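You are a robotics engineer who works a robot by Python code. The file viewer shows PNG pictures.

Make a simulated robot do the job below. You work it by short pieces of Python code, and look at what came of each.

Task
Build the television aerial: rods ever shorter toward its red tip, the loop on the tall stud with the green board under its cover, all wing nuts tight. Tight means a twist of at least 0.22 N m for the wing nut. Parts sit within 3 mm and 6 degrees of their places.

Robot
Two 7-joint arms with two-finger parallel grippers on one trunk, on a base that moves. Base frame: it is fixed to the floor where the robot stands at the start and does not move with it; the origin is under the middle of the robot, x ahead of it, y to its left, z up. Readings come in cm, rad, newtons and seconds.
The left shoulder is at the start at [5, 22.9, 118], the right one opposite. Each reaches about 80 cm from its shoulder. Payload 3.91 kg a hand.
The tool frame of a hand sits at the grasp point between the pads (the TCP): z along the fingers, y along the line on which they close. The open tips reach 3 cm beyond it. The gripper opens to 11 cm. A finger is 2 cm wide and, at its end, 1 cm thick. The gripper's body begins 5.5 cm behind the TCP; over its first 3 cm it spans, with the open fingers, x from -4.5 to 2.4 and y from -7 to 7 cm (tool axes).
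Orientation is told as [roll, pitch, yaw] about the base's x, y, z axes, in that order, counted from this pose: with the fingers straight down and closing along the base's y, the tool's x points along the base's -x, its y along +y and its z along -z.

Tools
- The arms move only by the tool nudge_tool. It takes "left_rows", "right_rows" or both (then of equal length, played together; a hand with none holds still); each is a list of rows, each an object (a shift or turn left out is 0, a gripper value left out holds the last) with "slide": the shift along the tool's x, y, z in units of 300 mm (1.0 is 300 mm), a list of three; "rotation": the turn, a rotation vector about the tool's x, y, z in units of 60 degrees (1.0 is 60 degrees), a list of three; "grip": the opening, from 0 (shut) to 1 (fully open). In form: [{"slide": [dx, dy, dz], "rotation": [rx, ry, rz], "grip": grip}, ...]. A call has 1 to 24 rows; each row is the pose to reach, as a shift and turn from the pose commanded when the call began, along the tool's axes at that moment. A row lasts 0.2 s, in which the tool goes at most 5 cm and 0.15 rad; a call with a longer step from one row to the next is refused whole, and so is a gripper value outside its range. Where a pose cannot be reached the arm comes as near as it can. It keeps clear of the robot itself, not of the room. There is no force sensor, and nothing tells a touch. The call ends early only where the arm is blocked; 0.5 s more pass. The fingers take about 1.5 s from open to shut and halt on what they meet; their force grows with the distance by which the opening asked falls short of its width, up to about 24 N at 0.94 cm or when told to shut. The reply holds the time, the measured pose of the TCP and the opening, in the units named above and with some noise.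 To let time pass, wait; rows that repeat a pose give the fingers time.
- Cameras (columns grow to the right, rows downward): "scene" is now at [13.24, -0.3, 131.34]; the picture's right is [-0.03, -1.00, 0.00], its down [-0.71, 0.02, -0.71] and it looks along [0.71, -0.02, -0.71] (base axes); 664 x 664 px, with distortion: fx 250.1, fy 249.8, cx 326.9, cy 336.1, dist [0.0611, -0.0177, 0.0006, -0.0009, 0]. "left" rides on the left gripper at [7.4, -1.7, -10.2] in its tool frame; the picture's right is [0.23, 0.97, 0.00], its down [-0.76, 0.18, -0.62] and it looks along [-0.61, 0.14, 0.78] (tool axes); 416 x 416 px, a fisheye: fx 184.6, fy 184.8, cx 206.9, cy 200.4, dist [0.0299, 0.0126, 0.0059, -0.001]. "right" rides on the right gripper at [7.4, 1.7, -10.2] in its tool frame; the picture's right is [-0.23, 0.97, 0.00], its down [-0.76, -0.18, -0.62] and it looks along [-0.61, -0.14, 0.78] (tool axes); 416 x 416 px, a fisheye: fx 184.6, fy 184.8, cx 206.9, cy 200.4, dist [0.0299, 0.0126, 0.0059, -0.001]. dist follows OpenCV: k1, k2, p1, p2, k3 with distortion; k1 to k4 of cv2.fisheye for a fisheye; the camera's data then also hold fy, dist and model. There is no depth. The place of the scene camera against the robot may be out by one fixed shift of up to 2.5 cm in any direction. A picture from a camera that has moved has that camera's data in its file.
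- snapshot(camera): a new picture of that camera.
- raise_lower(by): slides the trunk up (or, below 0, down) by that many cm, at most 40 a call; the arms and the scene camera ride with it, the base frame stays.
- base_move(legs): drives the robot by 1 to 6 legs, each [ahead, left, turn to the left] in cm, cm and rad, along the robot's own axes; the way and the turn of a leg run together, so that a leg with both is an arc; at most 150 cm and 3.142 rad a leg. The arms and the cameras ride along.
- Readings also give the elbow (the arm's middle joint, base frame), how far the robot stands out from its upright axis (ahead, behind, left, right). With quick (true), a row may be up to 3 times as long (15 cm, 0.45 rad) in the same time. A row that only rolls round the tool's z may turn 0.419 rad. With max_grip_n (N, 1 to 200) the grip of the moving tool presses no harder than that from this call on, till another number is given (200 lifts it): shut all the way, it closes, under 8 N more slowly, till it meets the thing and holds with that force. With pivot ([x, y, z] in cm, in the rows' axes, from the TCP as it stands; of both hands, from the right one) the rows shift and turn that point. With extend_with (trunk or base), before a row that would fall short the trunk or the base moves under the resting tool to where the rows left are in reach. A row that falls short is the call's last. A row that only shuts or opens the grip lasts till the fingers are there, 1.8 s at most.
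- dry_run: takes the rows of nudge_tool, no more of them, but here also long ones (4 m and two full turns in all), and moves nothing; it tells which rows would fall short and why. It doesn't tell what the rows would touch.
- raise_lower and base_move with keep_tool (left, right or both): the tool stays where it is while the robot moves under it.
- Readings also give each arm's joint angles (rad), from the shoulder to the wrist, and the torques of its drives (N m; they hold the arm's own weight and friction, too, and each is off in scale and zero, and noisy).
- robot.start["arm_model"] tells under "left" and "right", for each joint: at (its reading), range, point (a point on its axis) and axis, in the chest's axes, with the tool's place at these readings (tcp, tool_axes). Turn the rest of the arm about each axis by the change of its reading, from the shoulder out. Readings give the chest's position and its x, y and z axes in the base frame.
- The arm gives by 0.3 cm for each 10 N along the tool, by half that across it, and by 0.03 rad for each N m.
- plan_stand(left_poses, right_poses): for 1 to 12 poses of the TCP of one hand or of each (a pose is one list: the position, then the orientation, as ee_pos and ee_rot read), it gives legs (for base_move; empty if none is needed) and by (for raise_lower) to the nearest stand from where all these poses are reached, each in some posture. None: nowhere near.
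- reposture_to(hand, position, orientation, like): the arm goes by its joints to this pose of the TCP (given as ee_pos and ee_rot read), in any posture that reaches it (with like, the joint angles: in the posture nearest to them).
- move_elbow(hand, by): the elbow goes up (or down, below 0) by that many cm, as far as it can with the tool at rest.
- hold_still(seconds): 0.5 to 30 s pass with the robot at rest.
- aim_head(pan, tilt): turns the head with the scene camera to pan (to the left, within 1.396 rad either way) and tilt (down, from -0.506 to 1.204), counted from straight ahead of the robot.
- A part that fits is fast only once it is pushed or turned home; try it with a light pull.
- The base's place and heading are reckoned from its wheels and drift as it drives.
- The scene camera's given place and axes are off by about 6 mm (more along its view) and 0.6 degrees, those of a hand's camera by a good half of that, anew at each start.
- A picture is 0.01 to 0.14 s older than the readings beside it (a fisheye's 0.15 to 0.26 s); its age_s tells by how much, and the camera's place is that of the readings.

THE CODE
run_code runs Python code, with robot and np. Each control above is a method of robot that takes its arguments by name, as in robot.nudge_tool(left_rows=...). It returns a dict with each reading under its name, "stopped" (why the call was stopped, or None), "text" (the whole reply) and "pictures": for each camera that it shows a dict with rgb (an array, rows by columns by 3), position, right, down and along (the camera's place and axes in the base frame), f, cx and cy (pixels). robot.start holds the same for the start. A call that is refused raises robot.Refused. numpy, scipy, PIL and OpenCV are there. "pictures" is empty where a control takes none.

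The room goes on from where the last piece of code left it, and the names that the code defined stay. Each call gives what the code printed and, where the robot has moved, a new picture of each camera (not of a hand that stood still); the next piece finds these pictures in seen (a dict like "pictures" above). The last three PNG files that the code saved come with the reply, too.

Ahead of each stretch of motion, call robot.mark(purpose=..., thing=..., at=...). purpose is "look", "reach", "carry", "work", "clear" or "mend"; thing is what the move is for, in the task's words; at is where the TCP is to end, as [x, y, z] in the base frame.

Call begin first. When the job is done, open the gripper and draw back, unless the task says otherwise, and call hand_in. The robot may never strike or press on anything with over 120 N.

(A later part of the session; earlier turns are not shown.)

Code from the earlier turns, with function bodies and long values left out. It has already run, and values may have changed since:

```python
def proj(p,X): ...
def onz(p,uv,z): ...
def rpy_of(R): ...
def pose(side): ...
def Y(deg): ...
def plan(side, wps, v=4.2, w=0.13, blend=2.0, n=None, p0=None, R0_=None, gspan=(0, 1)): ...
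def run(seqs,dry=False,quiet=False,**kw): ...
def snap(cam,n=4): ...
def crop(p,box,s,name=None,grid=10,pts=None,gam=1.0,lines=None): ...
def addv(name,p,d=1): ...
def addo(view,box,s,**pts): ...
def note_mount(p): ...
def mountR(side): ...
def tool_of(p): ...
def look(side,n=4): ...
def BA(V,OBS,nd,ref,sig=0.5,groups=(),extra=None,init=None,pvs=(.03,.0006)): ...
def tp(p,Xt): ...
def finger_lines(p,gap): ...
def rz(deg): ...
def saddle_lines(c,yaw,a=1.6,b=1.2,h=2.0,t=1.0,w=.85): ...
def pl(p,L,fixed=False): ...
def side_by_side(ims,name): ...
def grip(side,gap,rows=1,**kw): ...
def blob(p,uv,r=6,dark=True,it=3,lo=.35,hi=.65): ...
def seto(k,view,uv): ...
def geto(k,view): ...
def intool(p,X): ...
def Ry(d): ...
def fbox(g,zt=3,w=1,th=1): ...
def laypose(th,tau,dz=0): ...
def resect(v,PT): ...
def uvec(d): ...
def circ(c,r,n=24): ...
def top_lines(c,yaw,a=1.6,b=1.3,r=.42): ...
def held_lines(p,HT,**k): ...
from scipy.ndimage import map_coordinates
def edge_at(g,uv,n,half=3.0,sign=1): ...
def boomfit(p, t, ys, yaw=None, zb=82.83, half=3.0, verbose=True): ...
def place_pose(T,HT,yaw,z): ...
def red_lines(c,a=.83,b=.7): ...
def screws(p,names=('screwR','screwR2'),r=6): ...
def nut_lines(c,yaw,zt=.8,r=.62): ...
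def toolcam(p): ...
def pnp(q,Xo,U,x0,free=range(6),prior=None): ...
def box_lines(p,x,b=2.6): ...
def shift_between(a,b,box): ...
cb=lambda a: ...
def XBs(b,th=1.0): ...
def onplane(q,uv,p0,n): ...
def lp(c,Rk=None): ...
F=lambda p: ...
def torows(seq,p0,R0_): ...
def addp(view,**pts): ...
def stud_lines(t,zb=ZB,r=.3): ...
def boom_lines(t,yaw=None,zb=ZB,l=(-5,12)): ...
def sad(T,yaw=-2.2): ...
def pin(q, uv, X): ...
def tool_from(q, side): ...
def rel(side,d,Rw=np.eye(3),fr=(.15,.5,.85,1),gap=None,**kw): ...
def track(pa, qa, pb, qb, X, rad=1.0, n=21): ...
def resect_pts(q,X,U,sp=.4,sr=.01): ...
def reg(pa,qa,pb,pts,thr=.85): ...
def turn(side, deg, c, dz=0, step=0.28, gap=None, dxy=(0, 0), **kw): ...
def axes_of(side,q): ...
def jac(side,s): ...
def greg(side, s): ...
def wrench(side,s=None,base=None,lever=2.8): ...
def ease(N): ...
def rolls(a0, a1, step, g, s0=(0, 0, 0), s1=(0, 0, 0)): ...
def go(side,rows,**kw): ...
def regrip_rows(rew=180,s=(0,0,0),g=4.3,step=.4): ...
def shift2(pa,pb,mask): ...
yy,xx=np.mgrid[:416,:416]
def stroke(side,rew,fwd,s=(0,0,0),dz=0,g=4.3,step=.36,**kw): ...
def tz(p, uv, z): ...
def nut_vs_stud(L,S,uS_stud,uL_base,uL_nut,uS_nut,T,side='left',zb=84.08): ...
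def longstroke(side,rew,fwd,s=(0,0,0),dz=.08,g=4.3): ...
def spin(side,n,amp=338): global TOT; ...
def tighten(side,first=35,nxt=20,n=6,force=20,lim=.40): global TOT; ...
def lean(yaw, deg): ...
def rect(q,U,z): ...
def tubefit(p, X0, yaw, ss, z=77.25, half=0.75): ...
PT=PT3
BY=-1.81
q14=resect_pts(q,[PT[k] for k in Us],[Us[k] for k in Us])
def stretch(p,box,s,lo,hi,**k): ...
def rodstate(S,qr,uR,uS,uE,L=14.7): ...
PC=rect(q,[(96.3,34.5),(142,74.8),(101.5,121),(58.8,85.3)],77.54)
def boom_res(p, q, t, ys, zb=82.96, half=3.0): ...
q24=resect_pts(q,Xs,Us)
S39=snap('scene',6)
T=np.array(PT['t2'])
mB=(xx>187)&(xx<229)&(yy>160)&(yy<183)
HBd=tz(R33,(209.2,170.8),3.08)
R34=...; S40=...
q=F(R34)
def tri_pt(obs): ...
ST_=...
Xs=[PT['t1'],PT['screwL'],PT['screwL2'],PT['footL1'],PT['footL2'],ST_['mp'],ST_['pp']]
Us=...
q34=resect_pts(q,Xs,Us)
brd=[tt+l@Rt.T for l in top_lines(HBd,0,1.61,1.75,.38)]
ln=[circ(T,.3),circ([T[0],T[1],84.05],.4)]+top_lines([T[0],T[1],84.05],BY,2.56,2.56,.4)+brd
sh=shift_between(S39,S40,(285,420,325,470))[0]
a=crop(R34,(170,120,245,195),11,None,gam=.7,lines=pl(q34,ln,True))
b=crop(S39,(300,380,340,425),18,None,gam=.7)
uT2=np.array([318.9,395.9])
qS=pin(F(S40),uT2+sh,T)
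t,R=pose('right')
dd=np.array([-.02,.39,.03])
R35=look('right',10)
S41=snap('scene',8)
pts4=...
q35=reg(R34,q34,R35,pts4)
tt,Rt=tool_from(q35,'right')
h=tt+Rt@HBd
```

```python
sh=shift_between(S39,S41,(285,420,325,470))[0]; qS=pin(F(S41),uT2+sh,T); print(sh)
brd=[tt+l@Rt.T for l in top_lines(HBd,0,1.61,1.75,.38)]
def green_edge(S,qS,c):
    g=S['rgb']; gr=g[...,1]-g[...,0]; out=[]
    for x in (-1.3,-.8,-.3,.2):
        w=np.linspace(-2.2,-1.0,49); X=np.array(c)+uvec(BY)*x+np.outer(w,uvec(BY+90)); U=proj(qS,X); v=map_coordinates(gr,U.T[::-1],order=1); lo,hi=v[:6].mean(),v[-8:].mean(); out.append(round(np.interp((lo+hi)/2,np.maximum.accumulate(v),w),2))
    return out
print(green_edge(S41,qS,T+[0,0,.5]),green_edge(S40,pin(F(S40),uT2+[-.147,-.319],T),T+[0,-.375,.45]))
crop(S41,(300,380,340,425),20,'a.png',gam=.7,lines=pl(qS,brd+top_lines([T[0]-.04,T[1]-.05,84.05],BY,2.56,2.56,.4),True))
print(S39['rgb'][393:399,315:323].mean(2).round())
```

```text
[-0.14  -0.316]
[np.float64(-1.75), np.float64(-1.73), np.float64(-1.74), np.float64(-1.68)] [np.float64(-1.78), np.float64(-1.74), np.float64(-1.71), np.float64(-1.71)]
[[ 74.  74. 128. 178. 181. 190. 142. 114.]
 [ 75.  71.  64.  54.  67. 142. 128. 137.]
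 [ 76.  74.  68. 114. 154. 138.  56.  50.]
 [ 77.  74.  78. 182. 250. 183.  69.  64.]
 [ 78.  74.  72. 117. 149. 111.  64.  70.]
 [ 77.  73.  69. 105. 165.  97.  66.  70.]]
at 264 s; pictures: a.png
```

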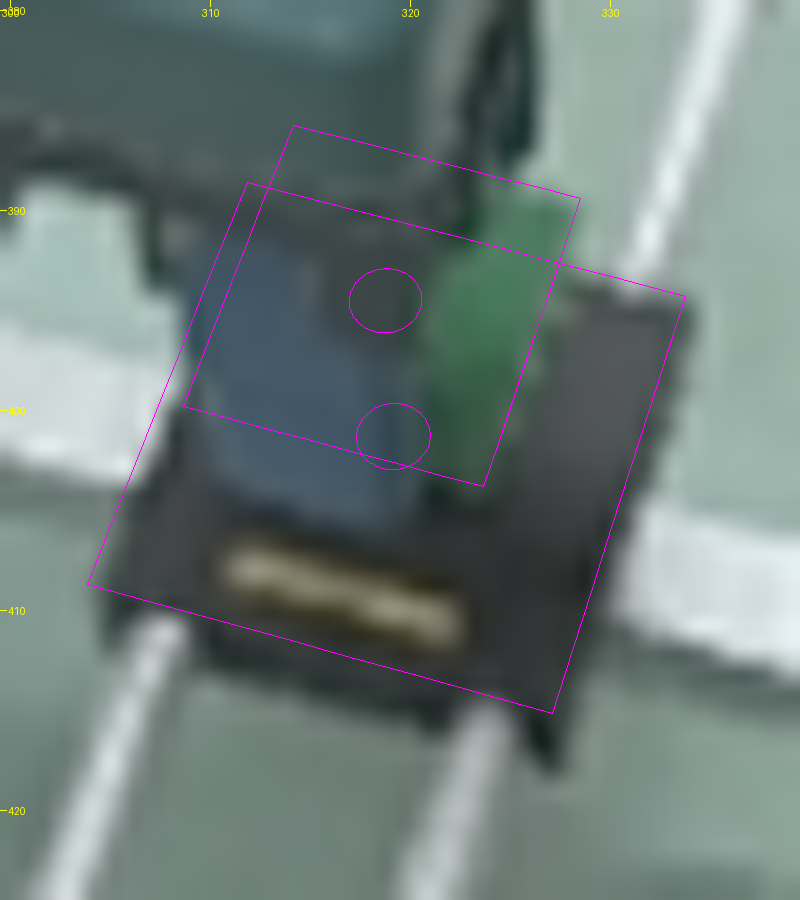

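```python
t,R=pose('right')
r=run({'right':[(t+[0,0,-z],R,0) for z in (.1,.3,.55,.75,.8,.8)]}); wrench('right')
R36=look('right',8); print(shift2(R35,R36,mB&(np.hypot(xx-209,yy-171)>7)))
q36=reg(R34,q34,R36,pts4); tt,Rt=tool_from(q36,'right'); h=tt+Rt@HBd; print(tt,np.degrees(rpy_of(Rt)),'hole top - stud',h-T)
side_by_side([stretch(R_,(175,130,245,195),12,0,160) for R_ in (R35,R36)],'a.png')
```

```text
right [63.83, 14.97, 89.34] [  0.11  -0.06 -91.85] gap 3.12 q [1.292, 0.272, -1.562, 1.6, -1.843, 1.513, 0.084] tq [14.16, -0.15, 5.61, 1.63, -0.03, -0.01, -0.04] elb [63.18, -15.23, 110.6]
t 265.3 rows 6 chest [22.36, 3.41, 119.03]
right lateral F [-0.1 -0.1] twist 0.01 tq [14.16 -0.15  5.61  1.63 -0.03 -0.01 -0.04]
right tool from cam [63.802 14.891 89.208] [  0.102  -0.082 -91.752]
(array([0.06, 0.01]), np.float64(0.992))
resect [-0.146 -0.146 -0.025  0.001 -0.009  0.001] res [ 0.  -0.  -0.   0.  -0.1 -0.1  0.1  0.1 -0.1  0.   0.1 -0.1 -0.  -0.  -0.   0.1  0.1 -0.1]
[63.76  14.75  89.163] [  0.616  -0.033 -91.709] hole top - stud [-0.02   0.001 -0.19 ]
at 265 s; pictures: scene, right, a.png
```

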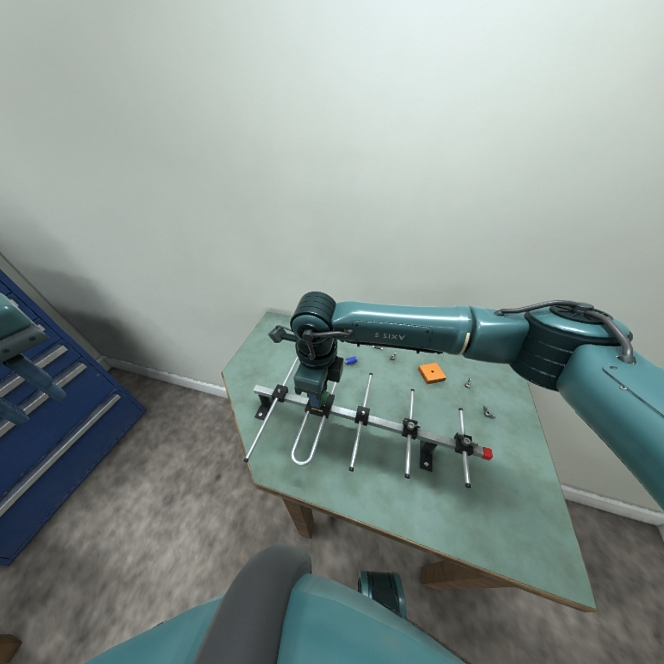

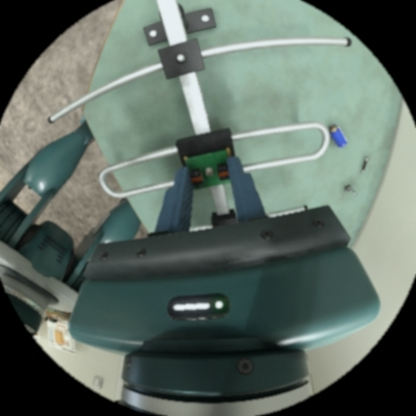

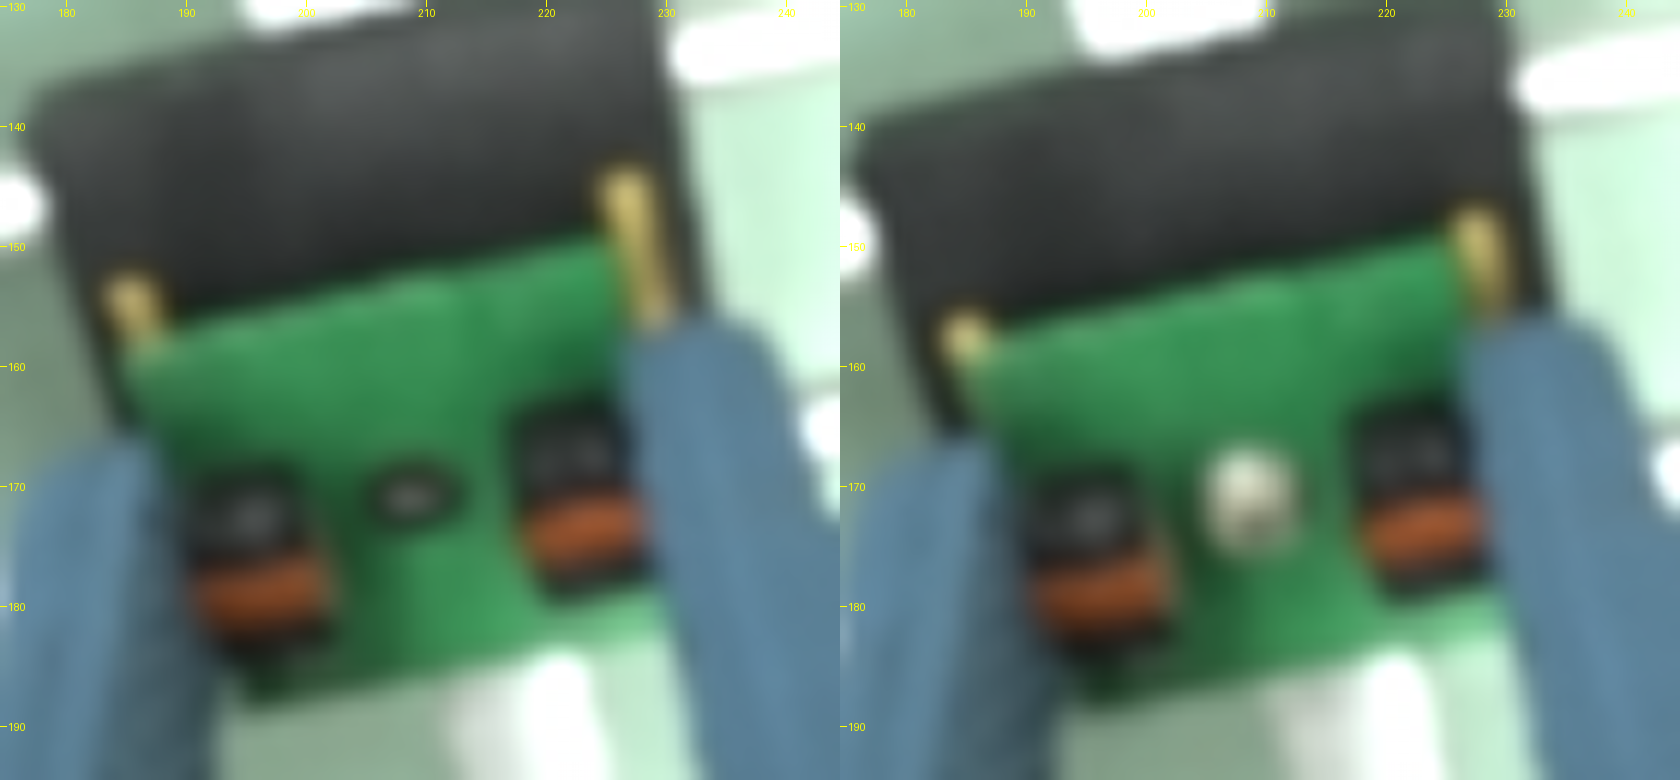

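```python
t,R=pose('right')
r=run({'right':[(t+[-.01,-.02,-z],R,0) for z in (.3,.85,1.35,1.7,1.85,1.85)]}); wrench('right')
R37=look('right',8); print(shift2(R36,R37,mB&(np.hypot(xx-209,yy-176)>10)))
q37=reg(R36,q36,R37,pts4); tt,Rt=tool_from(q37,'right'); h=tt+Rt@HBd; print(tt,np.degrees(rpy_of(Rt)),'hole top - stud',h-T)
side_by_side([stretch(R_,(175,135,245,200),12,0,160) for R_ in (R36,R37)],'a.png')
```

```text
right [63.83, 15.02, 87.62] [  0.    -0.06 -91.85] gap 3.12 q [1.265, 0.269, -1.581, 1.578, -1.868, 1.485, 0.073] tq [13.56, -0.19, 4.98, 1.29, -0.17, -0.13, -0.05] elb [63.25, -14.89, 109.56]
t 266.6 rows 6 chest [22.36, 3.41, 119.03]
right lateral F [-0.8 -0.6] twist 0.0 tq [13.56 -0.19  4.98  1.29 -0.17 -0.13 -0.05]
right tool from cam [64.054 14.968 87.517] [  0.02   -0.135 -91.932]
(array([-0.05,  0.01]), np.float64(0.987))
resect [-0.288 -0.29  -0.033  0.001 -0.006  0.001] res [ 0.2  0.1  0.1 -0.1 -0.2 -0.1  0.2 -0.  -0.1  0.2 -0.1 -0.   0.1  0.2 -0.1 -0.1 -0.  -0. ]
[63.835 14.69  87.465] [  0.355  -0.059 -91.901] hole top - stud [ 0.041 -0.06  -1.888]
at 267 s; pictures: scene, right, a.png
```

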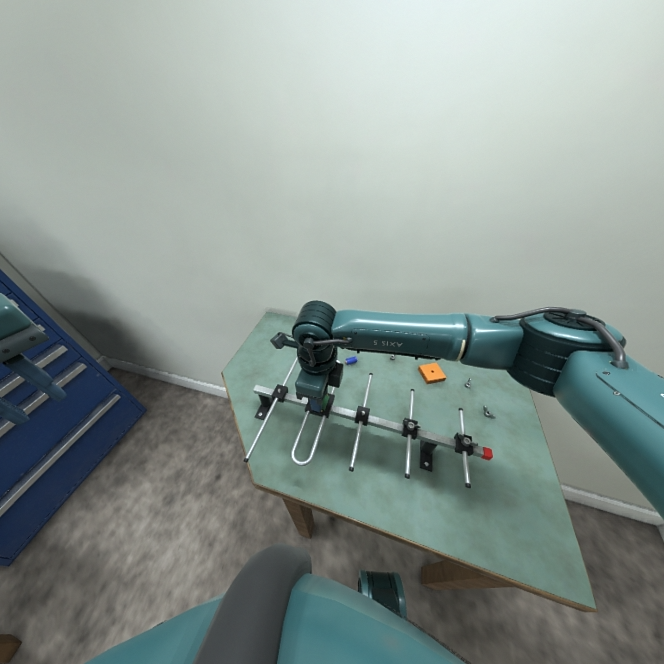

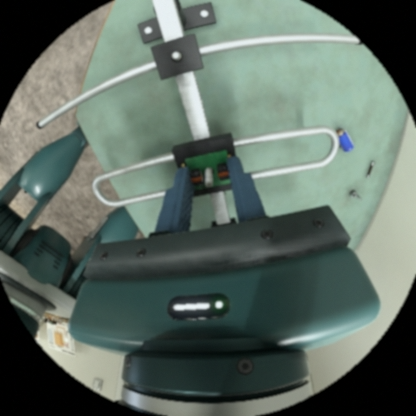

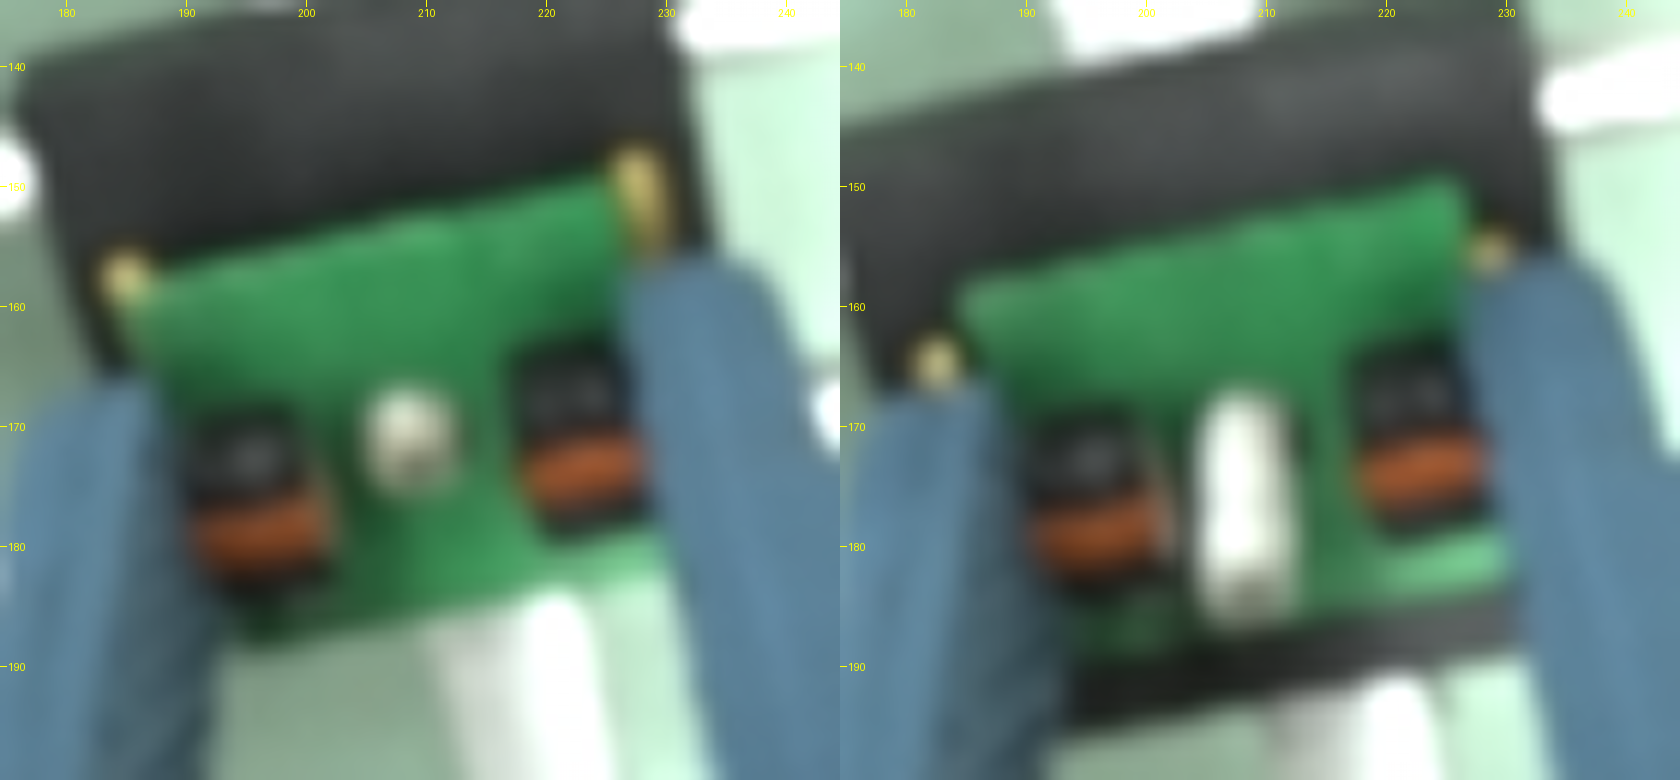

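```python
t,R=pose('right')
r=run({'right':[(t+np.array([-.08,0,0])*a+[0,0,-z],R,0) for a,z in ((1,.03),(1,.15),(1,.2))]}); wrench('right')
robot.mark(purpose='clear',thing='green board',at=[63.8,14.7,91.5])
grip('right',4.0)
R38=look('right',8)
q38=reg(R37,q37,R38,pts4); tt,Rt=tool_from(q38,'right'); print(tt)
C2=T+[-.04,-.05,0]
ln=top_lines([C2[0],C2[1],84.22],BY,1.75,1.61,.38)+top_lines([C2[0],C2[1],84.05],BY,2.56,2.56,.4)
side_by_side([stretch(R38,(170,130,250,205),10,0,160),stretch(R38,(170,130,250,205),10,0,160,lines=pl(q38,ln,True))],'a.png')
```

```text
right [63.89, 14.95, 87.62] [  0.23  -0.06 -91.85] gap 3.12 q [1.265, 0.267, -1.583, 1.58, -1.871, 1.485, 0.077] tq [12.31, -0.12, 4.32, 1.17, 0.12, -0.26, -0.11] elb [63.46, -14.88, 109.57]
t 267.4 rows 3 chest [22.34, 3.4, 119.03]
right lateral F [ 0.6 -1.2] twist -0.06 tq [12.31 -0.12  4.32  1.17  0.12 -0.26 -0.11]
right [63.88, 14.86, 87.26] [  0.11  -0.17 -91.85] gap 4.28 q [1.262, 0.267, -1.585, 1.578, -1.871, 1.484, 0.077] tq [13.7, -0.79, 5.35, 1.55, -0.1, -0.11, -0.03] elb [63.25, -14.77, 109.69]
right tool from cam [63.813 15.151 87.174] [  0.051  -0.195 -91.746]
resect [-0.165 -0.443  0.136  0.001 -0.009 -0.001] res [-0.1 -0.1 -0.1  0.1  0.   0.   0.1 -0.1  0.1 -0.1 -0.2  0.1 -0.1  0.   0.1  0.1  0.2 -0.1]
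[63.736 14.721 87.286]
at 268 s; pictures: scene, right, a.png
```

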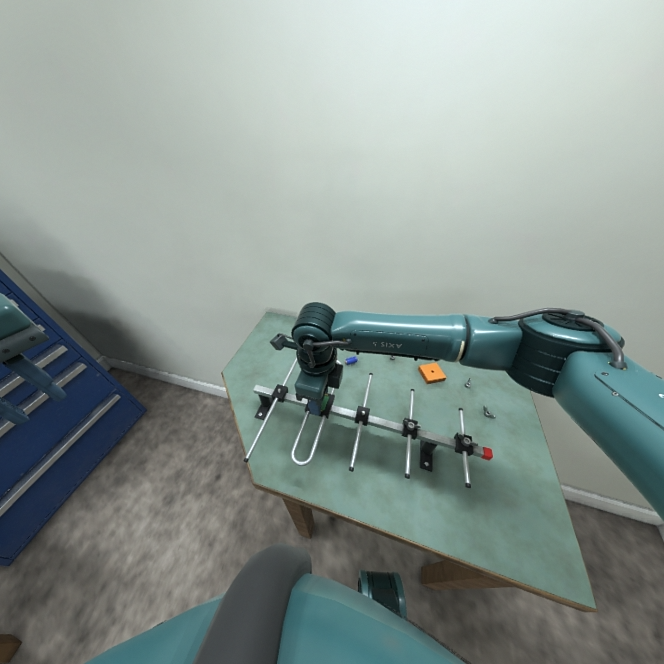

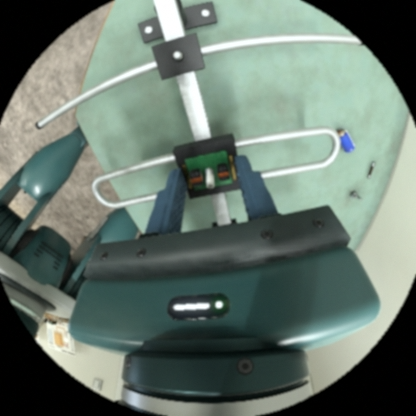

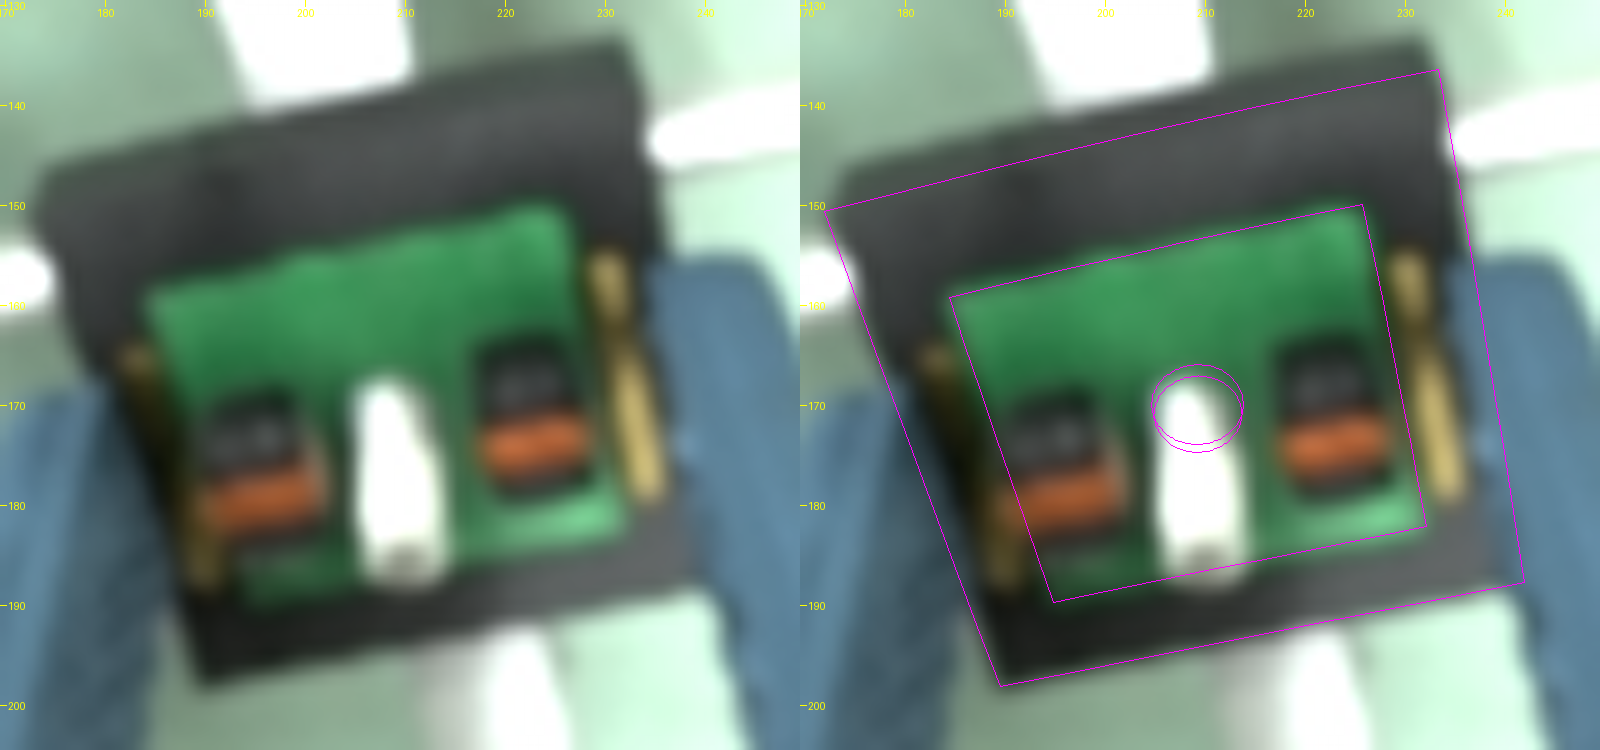

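```python
grip('right',6.6,max_grip_n=200); wrench('right')
t,R=pose('right'); C0=np.array([84.03,-10.47,79.15]); RC=Y(-63.1)
robot.mark(purpose='reach',thing='orange cover',at=C0.tolist())
seq=plan('right',[(t+[0,0,4.2],R,6.6),([72,3,91.5],Y(-78),6.6),(C0+[-.5,.5,7.5],RC,6.6),(C0+[0,0,3.5],RC,6.6)],v=4.0,w=.14,blend=1.4)
print(np.array([np.r_[s[0]] for s in seq]).round(1))
r=run({'right':seq},dry=True)
if 'every row' in r['text']:
    r=run({'right':seq+[seq[-1]]*2})
    R39=look('right',8); S42=snap('scene',10)
    side_by_side([crop(R39,(160,100,260,200),8,None,gam=1.2,lines=pl(R39,[np.r_[PC,PC[:1]]])),crop(S42,(298,380,342,424),18,None,gam=.7)],'a.png')
```

```text
right [63.88, 14.86, 87.26] [  0.     0.34 -91.9 ] gap 6.55 q [1.26, 0.272, -1.581, 1.581, -1.873, 1.477, 0.075] tq [14.01, -0.97, 5.41, 1.65, -0.05, -0.02, -0.05] elb [63.23, -15.1, 109.44]
right lateral F [-0.2 -0.1] twist 0.0 tq [14.01 -0.97  5.41  1.65 -0.05 -0.02 -0.05]
[[ 63.9  14.9  88.2]
 [ 64.1  14.6  90.6]
 [ 65.7  12.2  91.5]
 [ 67.8   9.2  91.5]
 [ 69.9   6.1  91.5]
 [ 72.    3.1  91.4]
 [ 74.3   0.4  90.5]
 [ 76.7  -2.3  89.5]
 [ 79.   -4.9  88.5]
 [ 81.4  -7.6  87.5]
 [ 83.4  -9.8  86. ]
 [ 83.9 -10.4  83.6]
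 [ 84.  -10.5  82.6]]
13 every row is in reach
right [83.96, -10.44, 82.84] [ -0.23  -0.52 -63.14] gap 6.55 q [1.223, 0.703, -1.538, 1.133, -1.74, 1.292, -1.299] tq [15.37, 2.43, 4.59, 1.06, -0.07, -0.03, -0.01] elb [61.49, -28.12, 110.55]
t 271.9 rows 15 chest [22.36, 3.42, 119.03]
right tool from cam [ 84.086 -10.348  82.711] [ -0.165  -0.43  -63.071]
at 272 s; pictures: scene, right, a.png
```

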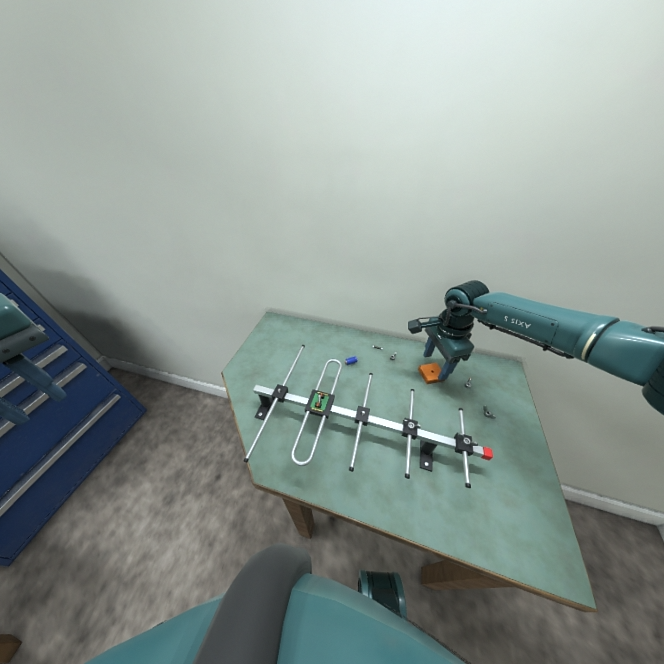

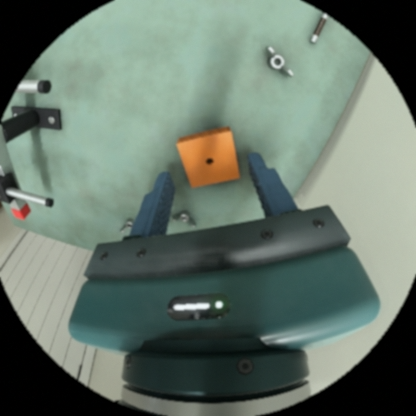

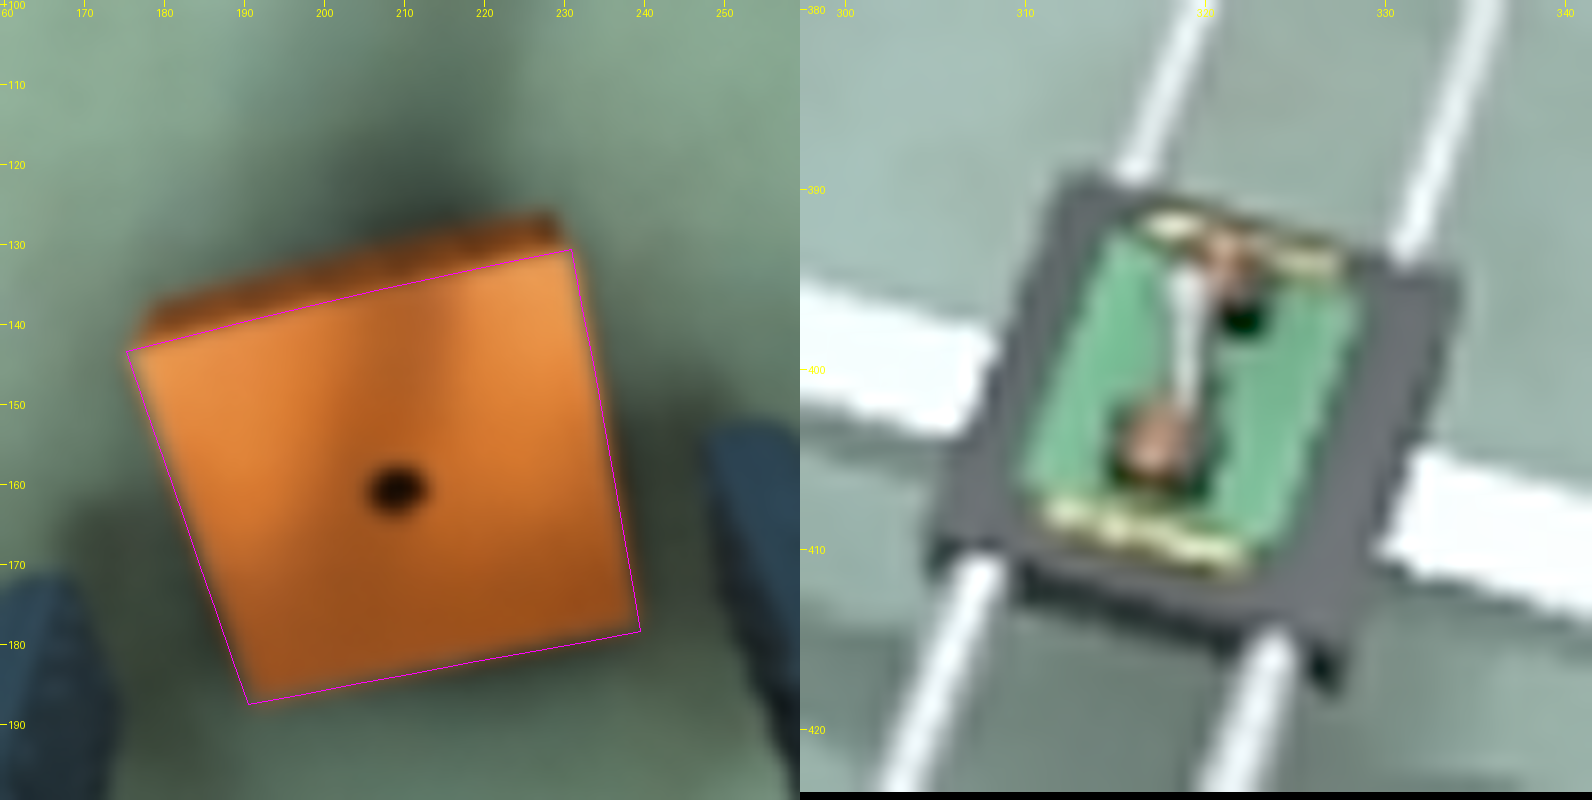

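```python
q=F(R39); hc=onz(q,blob(R39,(209,161),5),77.54); print(hc)
Pc=rect(q,[(175.2,143.3),(231.3,130.3),(239.5,178),(190.7,187.2)],77.54)
n4=onz(q,blob(R39,(278,62),3),76.68); print('n4',n4)
crop(R39,(255,35,305,90),14,'b.png')
seq=plan('right',[([hc[0],hc[1],80.9],RC,6.5),([hc[0],hc[1],79.15],RC,6.3)],v=1.7,blend=.5)
r=run({'right':seq+[seq[-1]]}); wrench('right')
R40=look('right',6); q=F(R40); u=blob(R40,proj(q,hc),5); print(u,intool(R40,onz(q,u,77.54)))
crop(R40,(160,120,260,220),8,'a.png',gam=1.2,lines=pl(R40,[np.r_[Pc,Pc[:1]]]))
```

```text
[ 83.972 -10.325  77.54 ]
ctr [ 83.99 -10.34  77.54] sides [5.22 5.16 5.19 5.1 ] dirs [  27.   -63.3 -153.7  117. ]
n4 [87.338  0.216 76.68 ]
right [83.8, -10.41, 79.28] [ -0.06   0.34 -63.2 ] gap 6.3 q [1.164, 0.663, -1.539, 1.052, -1.74, 1.222, -1.337] tq [15.04, 1.98, 4.31, 0.76, -0.07, -0.06, -0.05] elb [60.97, -27.22, 108.9]
t 273.2 rows 6 chest [22.36, 3.41, 119.03]
right lateral F [-0.4  0.1] twist 0.0 tq [15.04  1.98  4.31  0.76 -0.07 -0.06 -0.05]
right tool from cam [ 83.838 -10.366  79.337] [  0.006   0.334 -63.177]
[211.239 181.685] [-0.125  0.01   1.796]
at 273 s; pictures: scene, right, b.png, a.png
```

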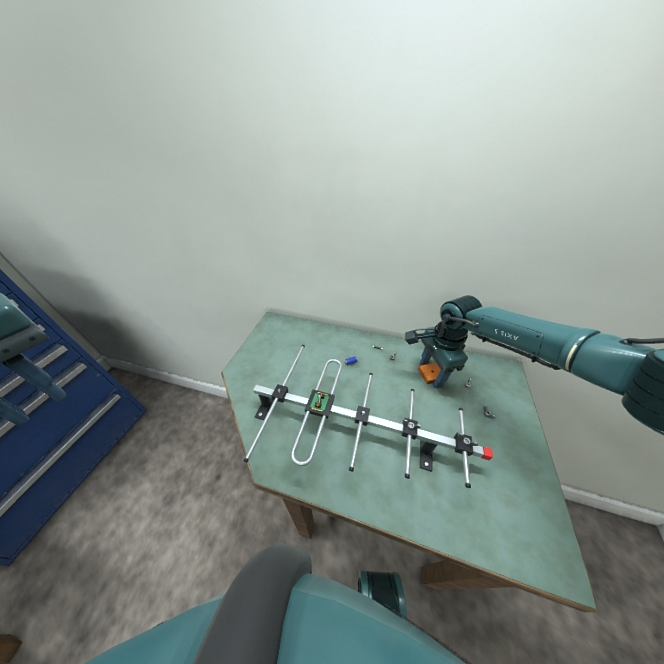

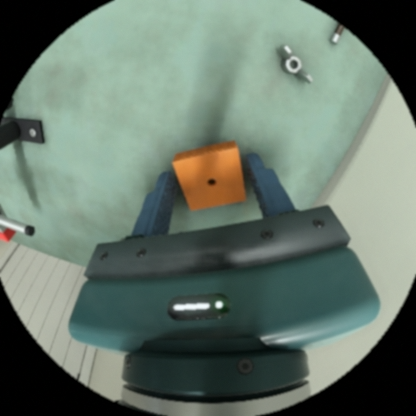

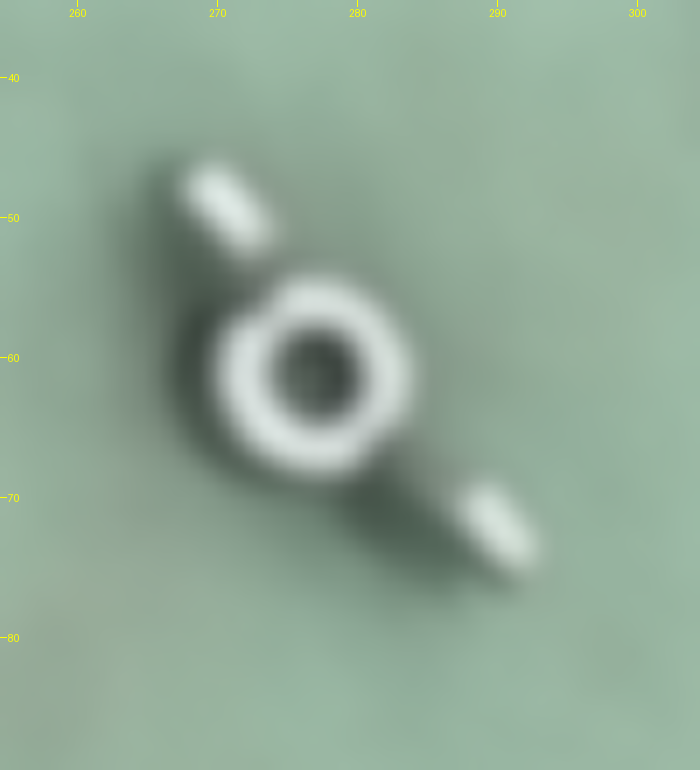

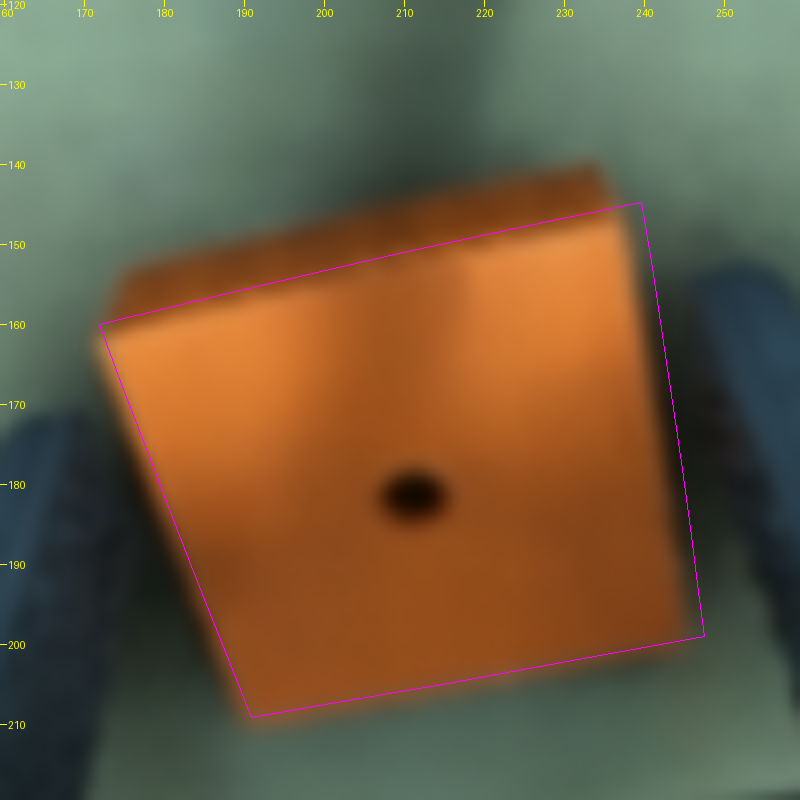

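```python
q=F(R39); w0=onz(q,(270.8,49),77.42); w1=onz(q,(290.2,72.2),77.42); n4=onz(q,(277,61.3),76.68); print(n4,(w0+w1)/2,np.degrees(np.arctan2(*(w1-w0)[1::-1])))
s=[-.1/30,0,.1/30]
go('right',[{'slide':s,'rotation':[0,0,0],'grip':6.3/11},{'slide':s,'rotation':[0,0,0],'grip':0.}],max_grip_n=20); wrench('right')
R41=look('right',8)
crop(R41,(160,130,255,220),10,'a.png',gam=1.0)
```

```text
[87.313  0.187 76.68 ] [87.367  0.243 77.42 ] -28.507291245038346
right [83.91, -10.6, 79.22] [ -0.06   0.34 -63.2 ] gap 5.06 q [1.162, 0.663, -1.539, 1.051, -1.74, 1.22, -1.339] tq [15.0, 1.83, 4.3, 0.21, 0.04, -0.07, -0.09] elb [61.1, -27.08, 108.79]
t 274.2 fk [ 55.032 -30.794 -39.739] rows 2
right lateral F [-0.1 -0.4] twist -0.04 tq [15.    1.83  4.3   0.21  0.04 -0.07 -0.09]
right tool from cam [ 83.844 -10.298  79.253] [  0.017   0.44  -63.155]
at 274 s; pictures: scene, right, a.png
```

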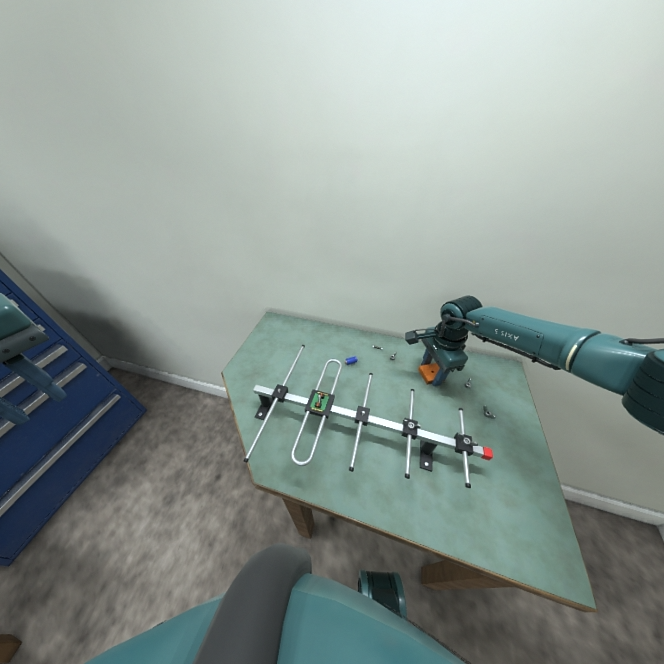

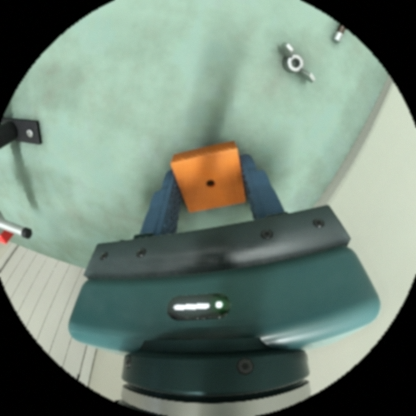

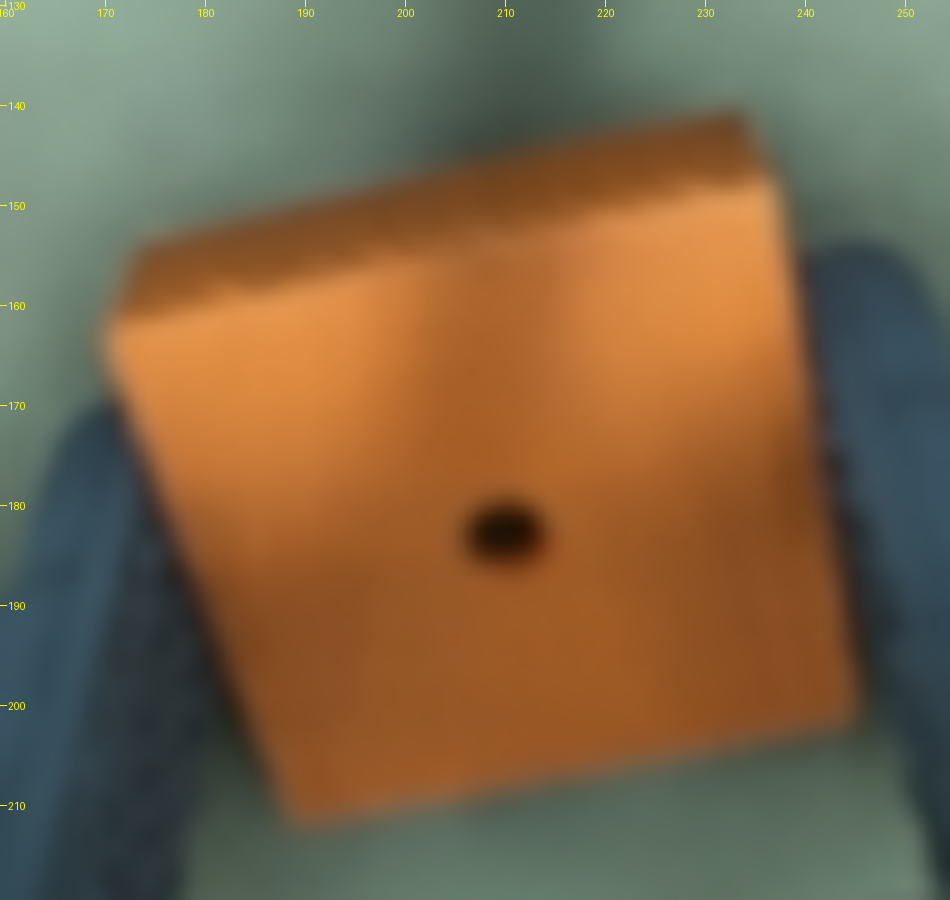

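```python
def tcam(p):
    q=dict(F(p)); t,R=tool_of(p); q['position']=(q['position']-t)@R
    for k in('right','down','along'): q[k]=q[k]@R
    return q
hw=2.58; Xo=[[hw,-hw,0],[hw,hw,0],[-hw,hw,0],[-hw,-hw,0],[hw,-hw,1.62],[hw,hw,1.62],[0,0,0]]
U=[(169.2,162.3),(237.2,147.2),(246,202.2),(188.7,213.3),(173,154.2),(233.8,139.8),(210,183)]
print(pnp(tcam(R41),Xo,U,[0,0,1.6,0,0,0])); xc,e=pnp(tcam(R41),Xo,U,[0,0,1.6,0,0,0],free=[0,1,2,5]); print(xc,e)
HC=tz(R41,(210,183),1.6); print(HC)
RP=Y(BY-90); pc=T+[0,0,1.15]-RP@HC+[.03,.2,0]; print(pc)
t,R=pose('right'); robot.mark(purpose='carry',thing='orange cover',at=[T[0],T[1],87.3])
seq=plan('right',[(t+[0,0,5],RC,0),([78,-3.5,90],Y(-70),0),(pc+[2,-2.3,3],Y(BY-88),0),(pc+[0,0,2.3],RP,0),(pc,RP,0)],v=3.8,w=.14,blend=1.0)
print(np.array([np.r_[s[0]] for s in seq]).round(1)); r=run({'right':seq},dry=True)
```

```text
(array([-0.086, -0.064,  1.512,  0.516, -2.014, -0.055]), np.float64(0.2317713344230634))
[-0.071 -0.062  1.469  0.     0.    -0.147] 0.40631846908647895
[-0.099 -0.091  1.6  ]
[63.871 15.238 89.022]
[[ 83.8 -10.3  80.2]
 [ 83.8 -10.3  83. ]
 [ 82.4  -8.7  85.6]
 [ 80.4  -6.2  87.7]
 [ 78.3  -3.8  89.6]
 [ 76.1  -0.9  90.3]
 [ 73.8   2.1  90.7]
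 [ 71.6   5.2  91.1]
 [ 69.4   8.2  91.4]
 [ 67.1  11.2  91.8]
 [ 64.8  14.1  91.6]
 [ 63.9  15.2  89.9]
 [ 63.9  15.2  89. ]]
13 every row is in reach
at 274 s; pictures: scene
```

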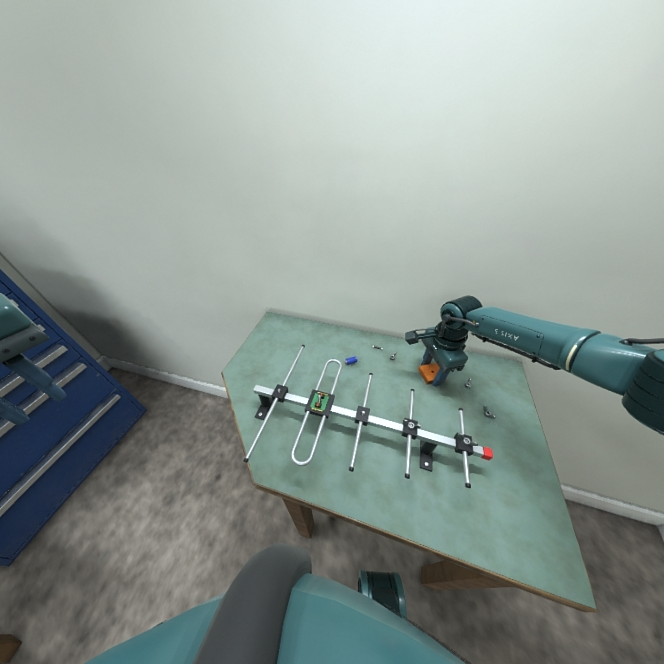

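```python
HC=tz(R41,(210,183),1.55); pc=T+[0,0,2.0]-RP@HC+[.03,.2,0]; print(pc)
seq=plan('right',[(t+[0,0,5],RC,0),([78,-3.5,90],Y(-70),0),(pc+[2,-2.3,1.8],Y(BY-88),0),(pc+[0,0,1.2],RP,0),(pc,RP,0)],v=3.8,w=.14,blend=1.0)
r=run({'right':seq+[seq[-1]]*2})
R42=look('right',10); S43=snap('scene',10)
mC=(np.hypot(xx-210,yy-183)<8); print(shift2(R41,R42,mC))
q42=reg(R34,q34,R42,pts4[:5]+pts4[7:]); boom_res(R42,q42,T,[4.5,5.5,6.5,7.3,12.5,13.5])
tt,Rt=tool_from(q42,'right'); h=tt+Rt@HC; print(tt,np.degrees(rpy_of(Rt)),'hole top - stud',h-T)
cov=[tt+l@Rt.T for l in top_lines(HC,0,2.58,2.58,.38)]; bx=top_lines([C2[0],C2[1],84.05],BY,2.56,2.56,.4)
sh=shift_between(S42,S43,(285,420,325,470))[0]; uT2b=np.array([319.05,395.9])+shift_between(S39,S42,(285,420,325,470))[0]; qS=pin(F(S43),uT2b+sh,T); print(sh,uT2b)
side_by_side([crop(R42,(160,115,255,220),8,None,gam=.8,lines=pl(q42,cov+bx,True)),crop(S43,(298,372,342,424),16,None,gam=.7,lines=pl(qS,cov+bx,True))],'a.png')
```

```text
[63.864 15.206 89.822]
right [63.76, 15.18, 89.61] [ -0.06  -0.29 -91.79] gap 5.06 q [1.286, 0.265, -1.55, 1.595, -1.847, 1.529, 0.084] tq [14.08, -1.08, 5.23, 1.28, -0.1, -0.08, -0.01] elb [63.2, -14.84, 110.76]
t 277.4 rows 15 chest [22.28, 3.51, 119.16]
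right tool from cam [63.843 15.131 89.556] [ -0.1    -0.332 -91.843]
(array([-0.49, -1.37]), np.float64(0.911))
resect [-0.311 -0.224 -0.067  0.001 -0.01   0.001] res [-0.1 -0.  -0.1  0.1 -0.  -0.2 -0.  -0.   0.1  0.2  0.1  0.1  0.1 -0.2]
[[ 4.5   5.5   6.5   7.3  12.5  13.5 ]
 [ 0.02  0.02  0.04  0.07  0.03  0.06]
 [-0.02 -0.02 -0.03 -0.03  0.04  0.06]
 [ 0.    0.    0.01  0.02  0.04  0.06]]
[63.648 14.915 89.465] [  0.474  -0.266 -91.797] hole top - stud [-0.174 -0.099  1.643]
[0.027 0.54 ] [318.972 395.449]
at 277 s; pictures: scene, right, a.png
```

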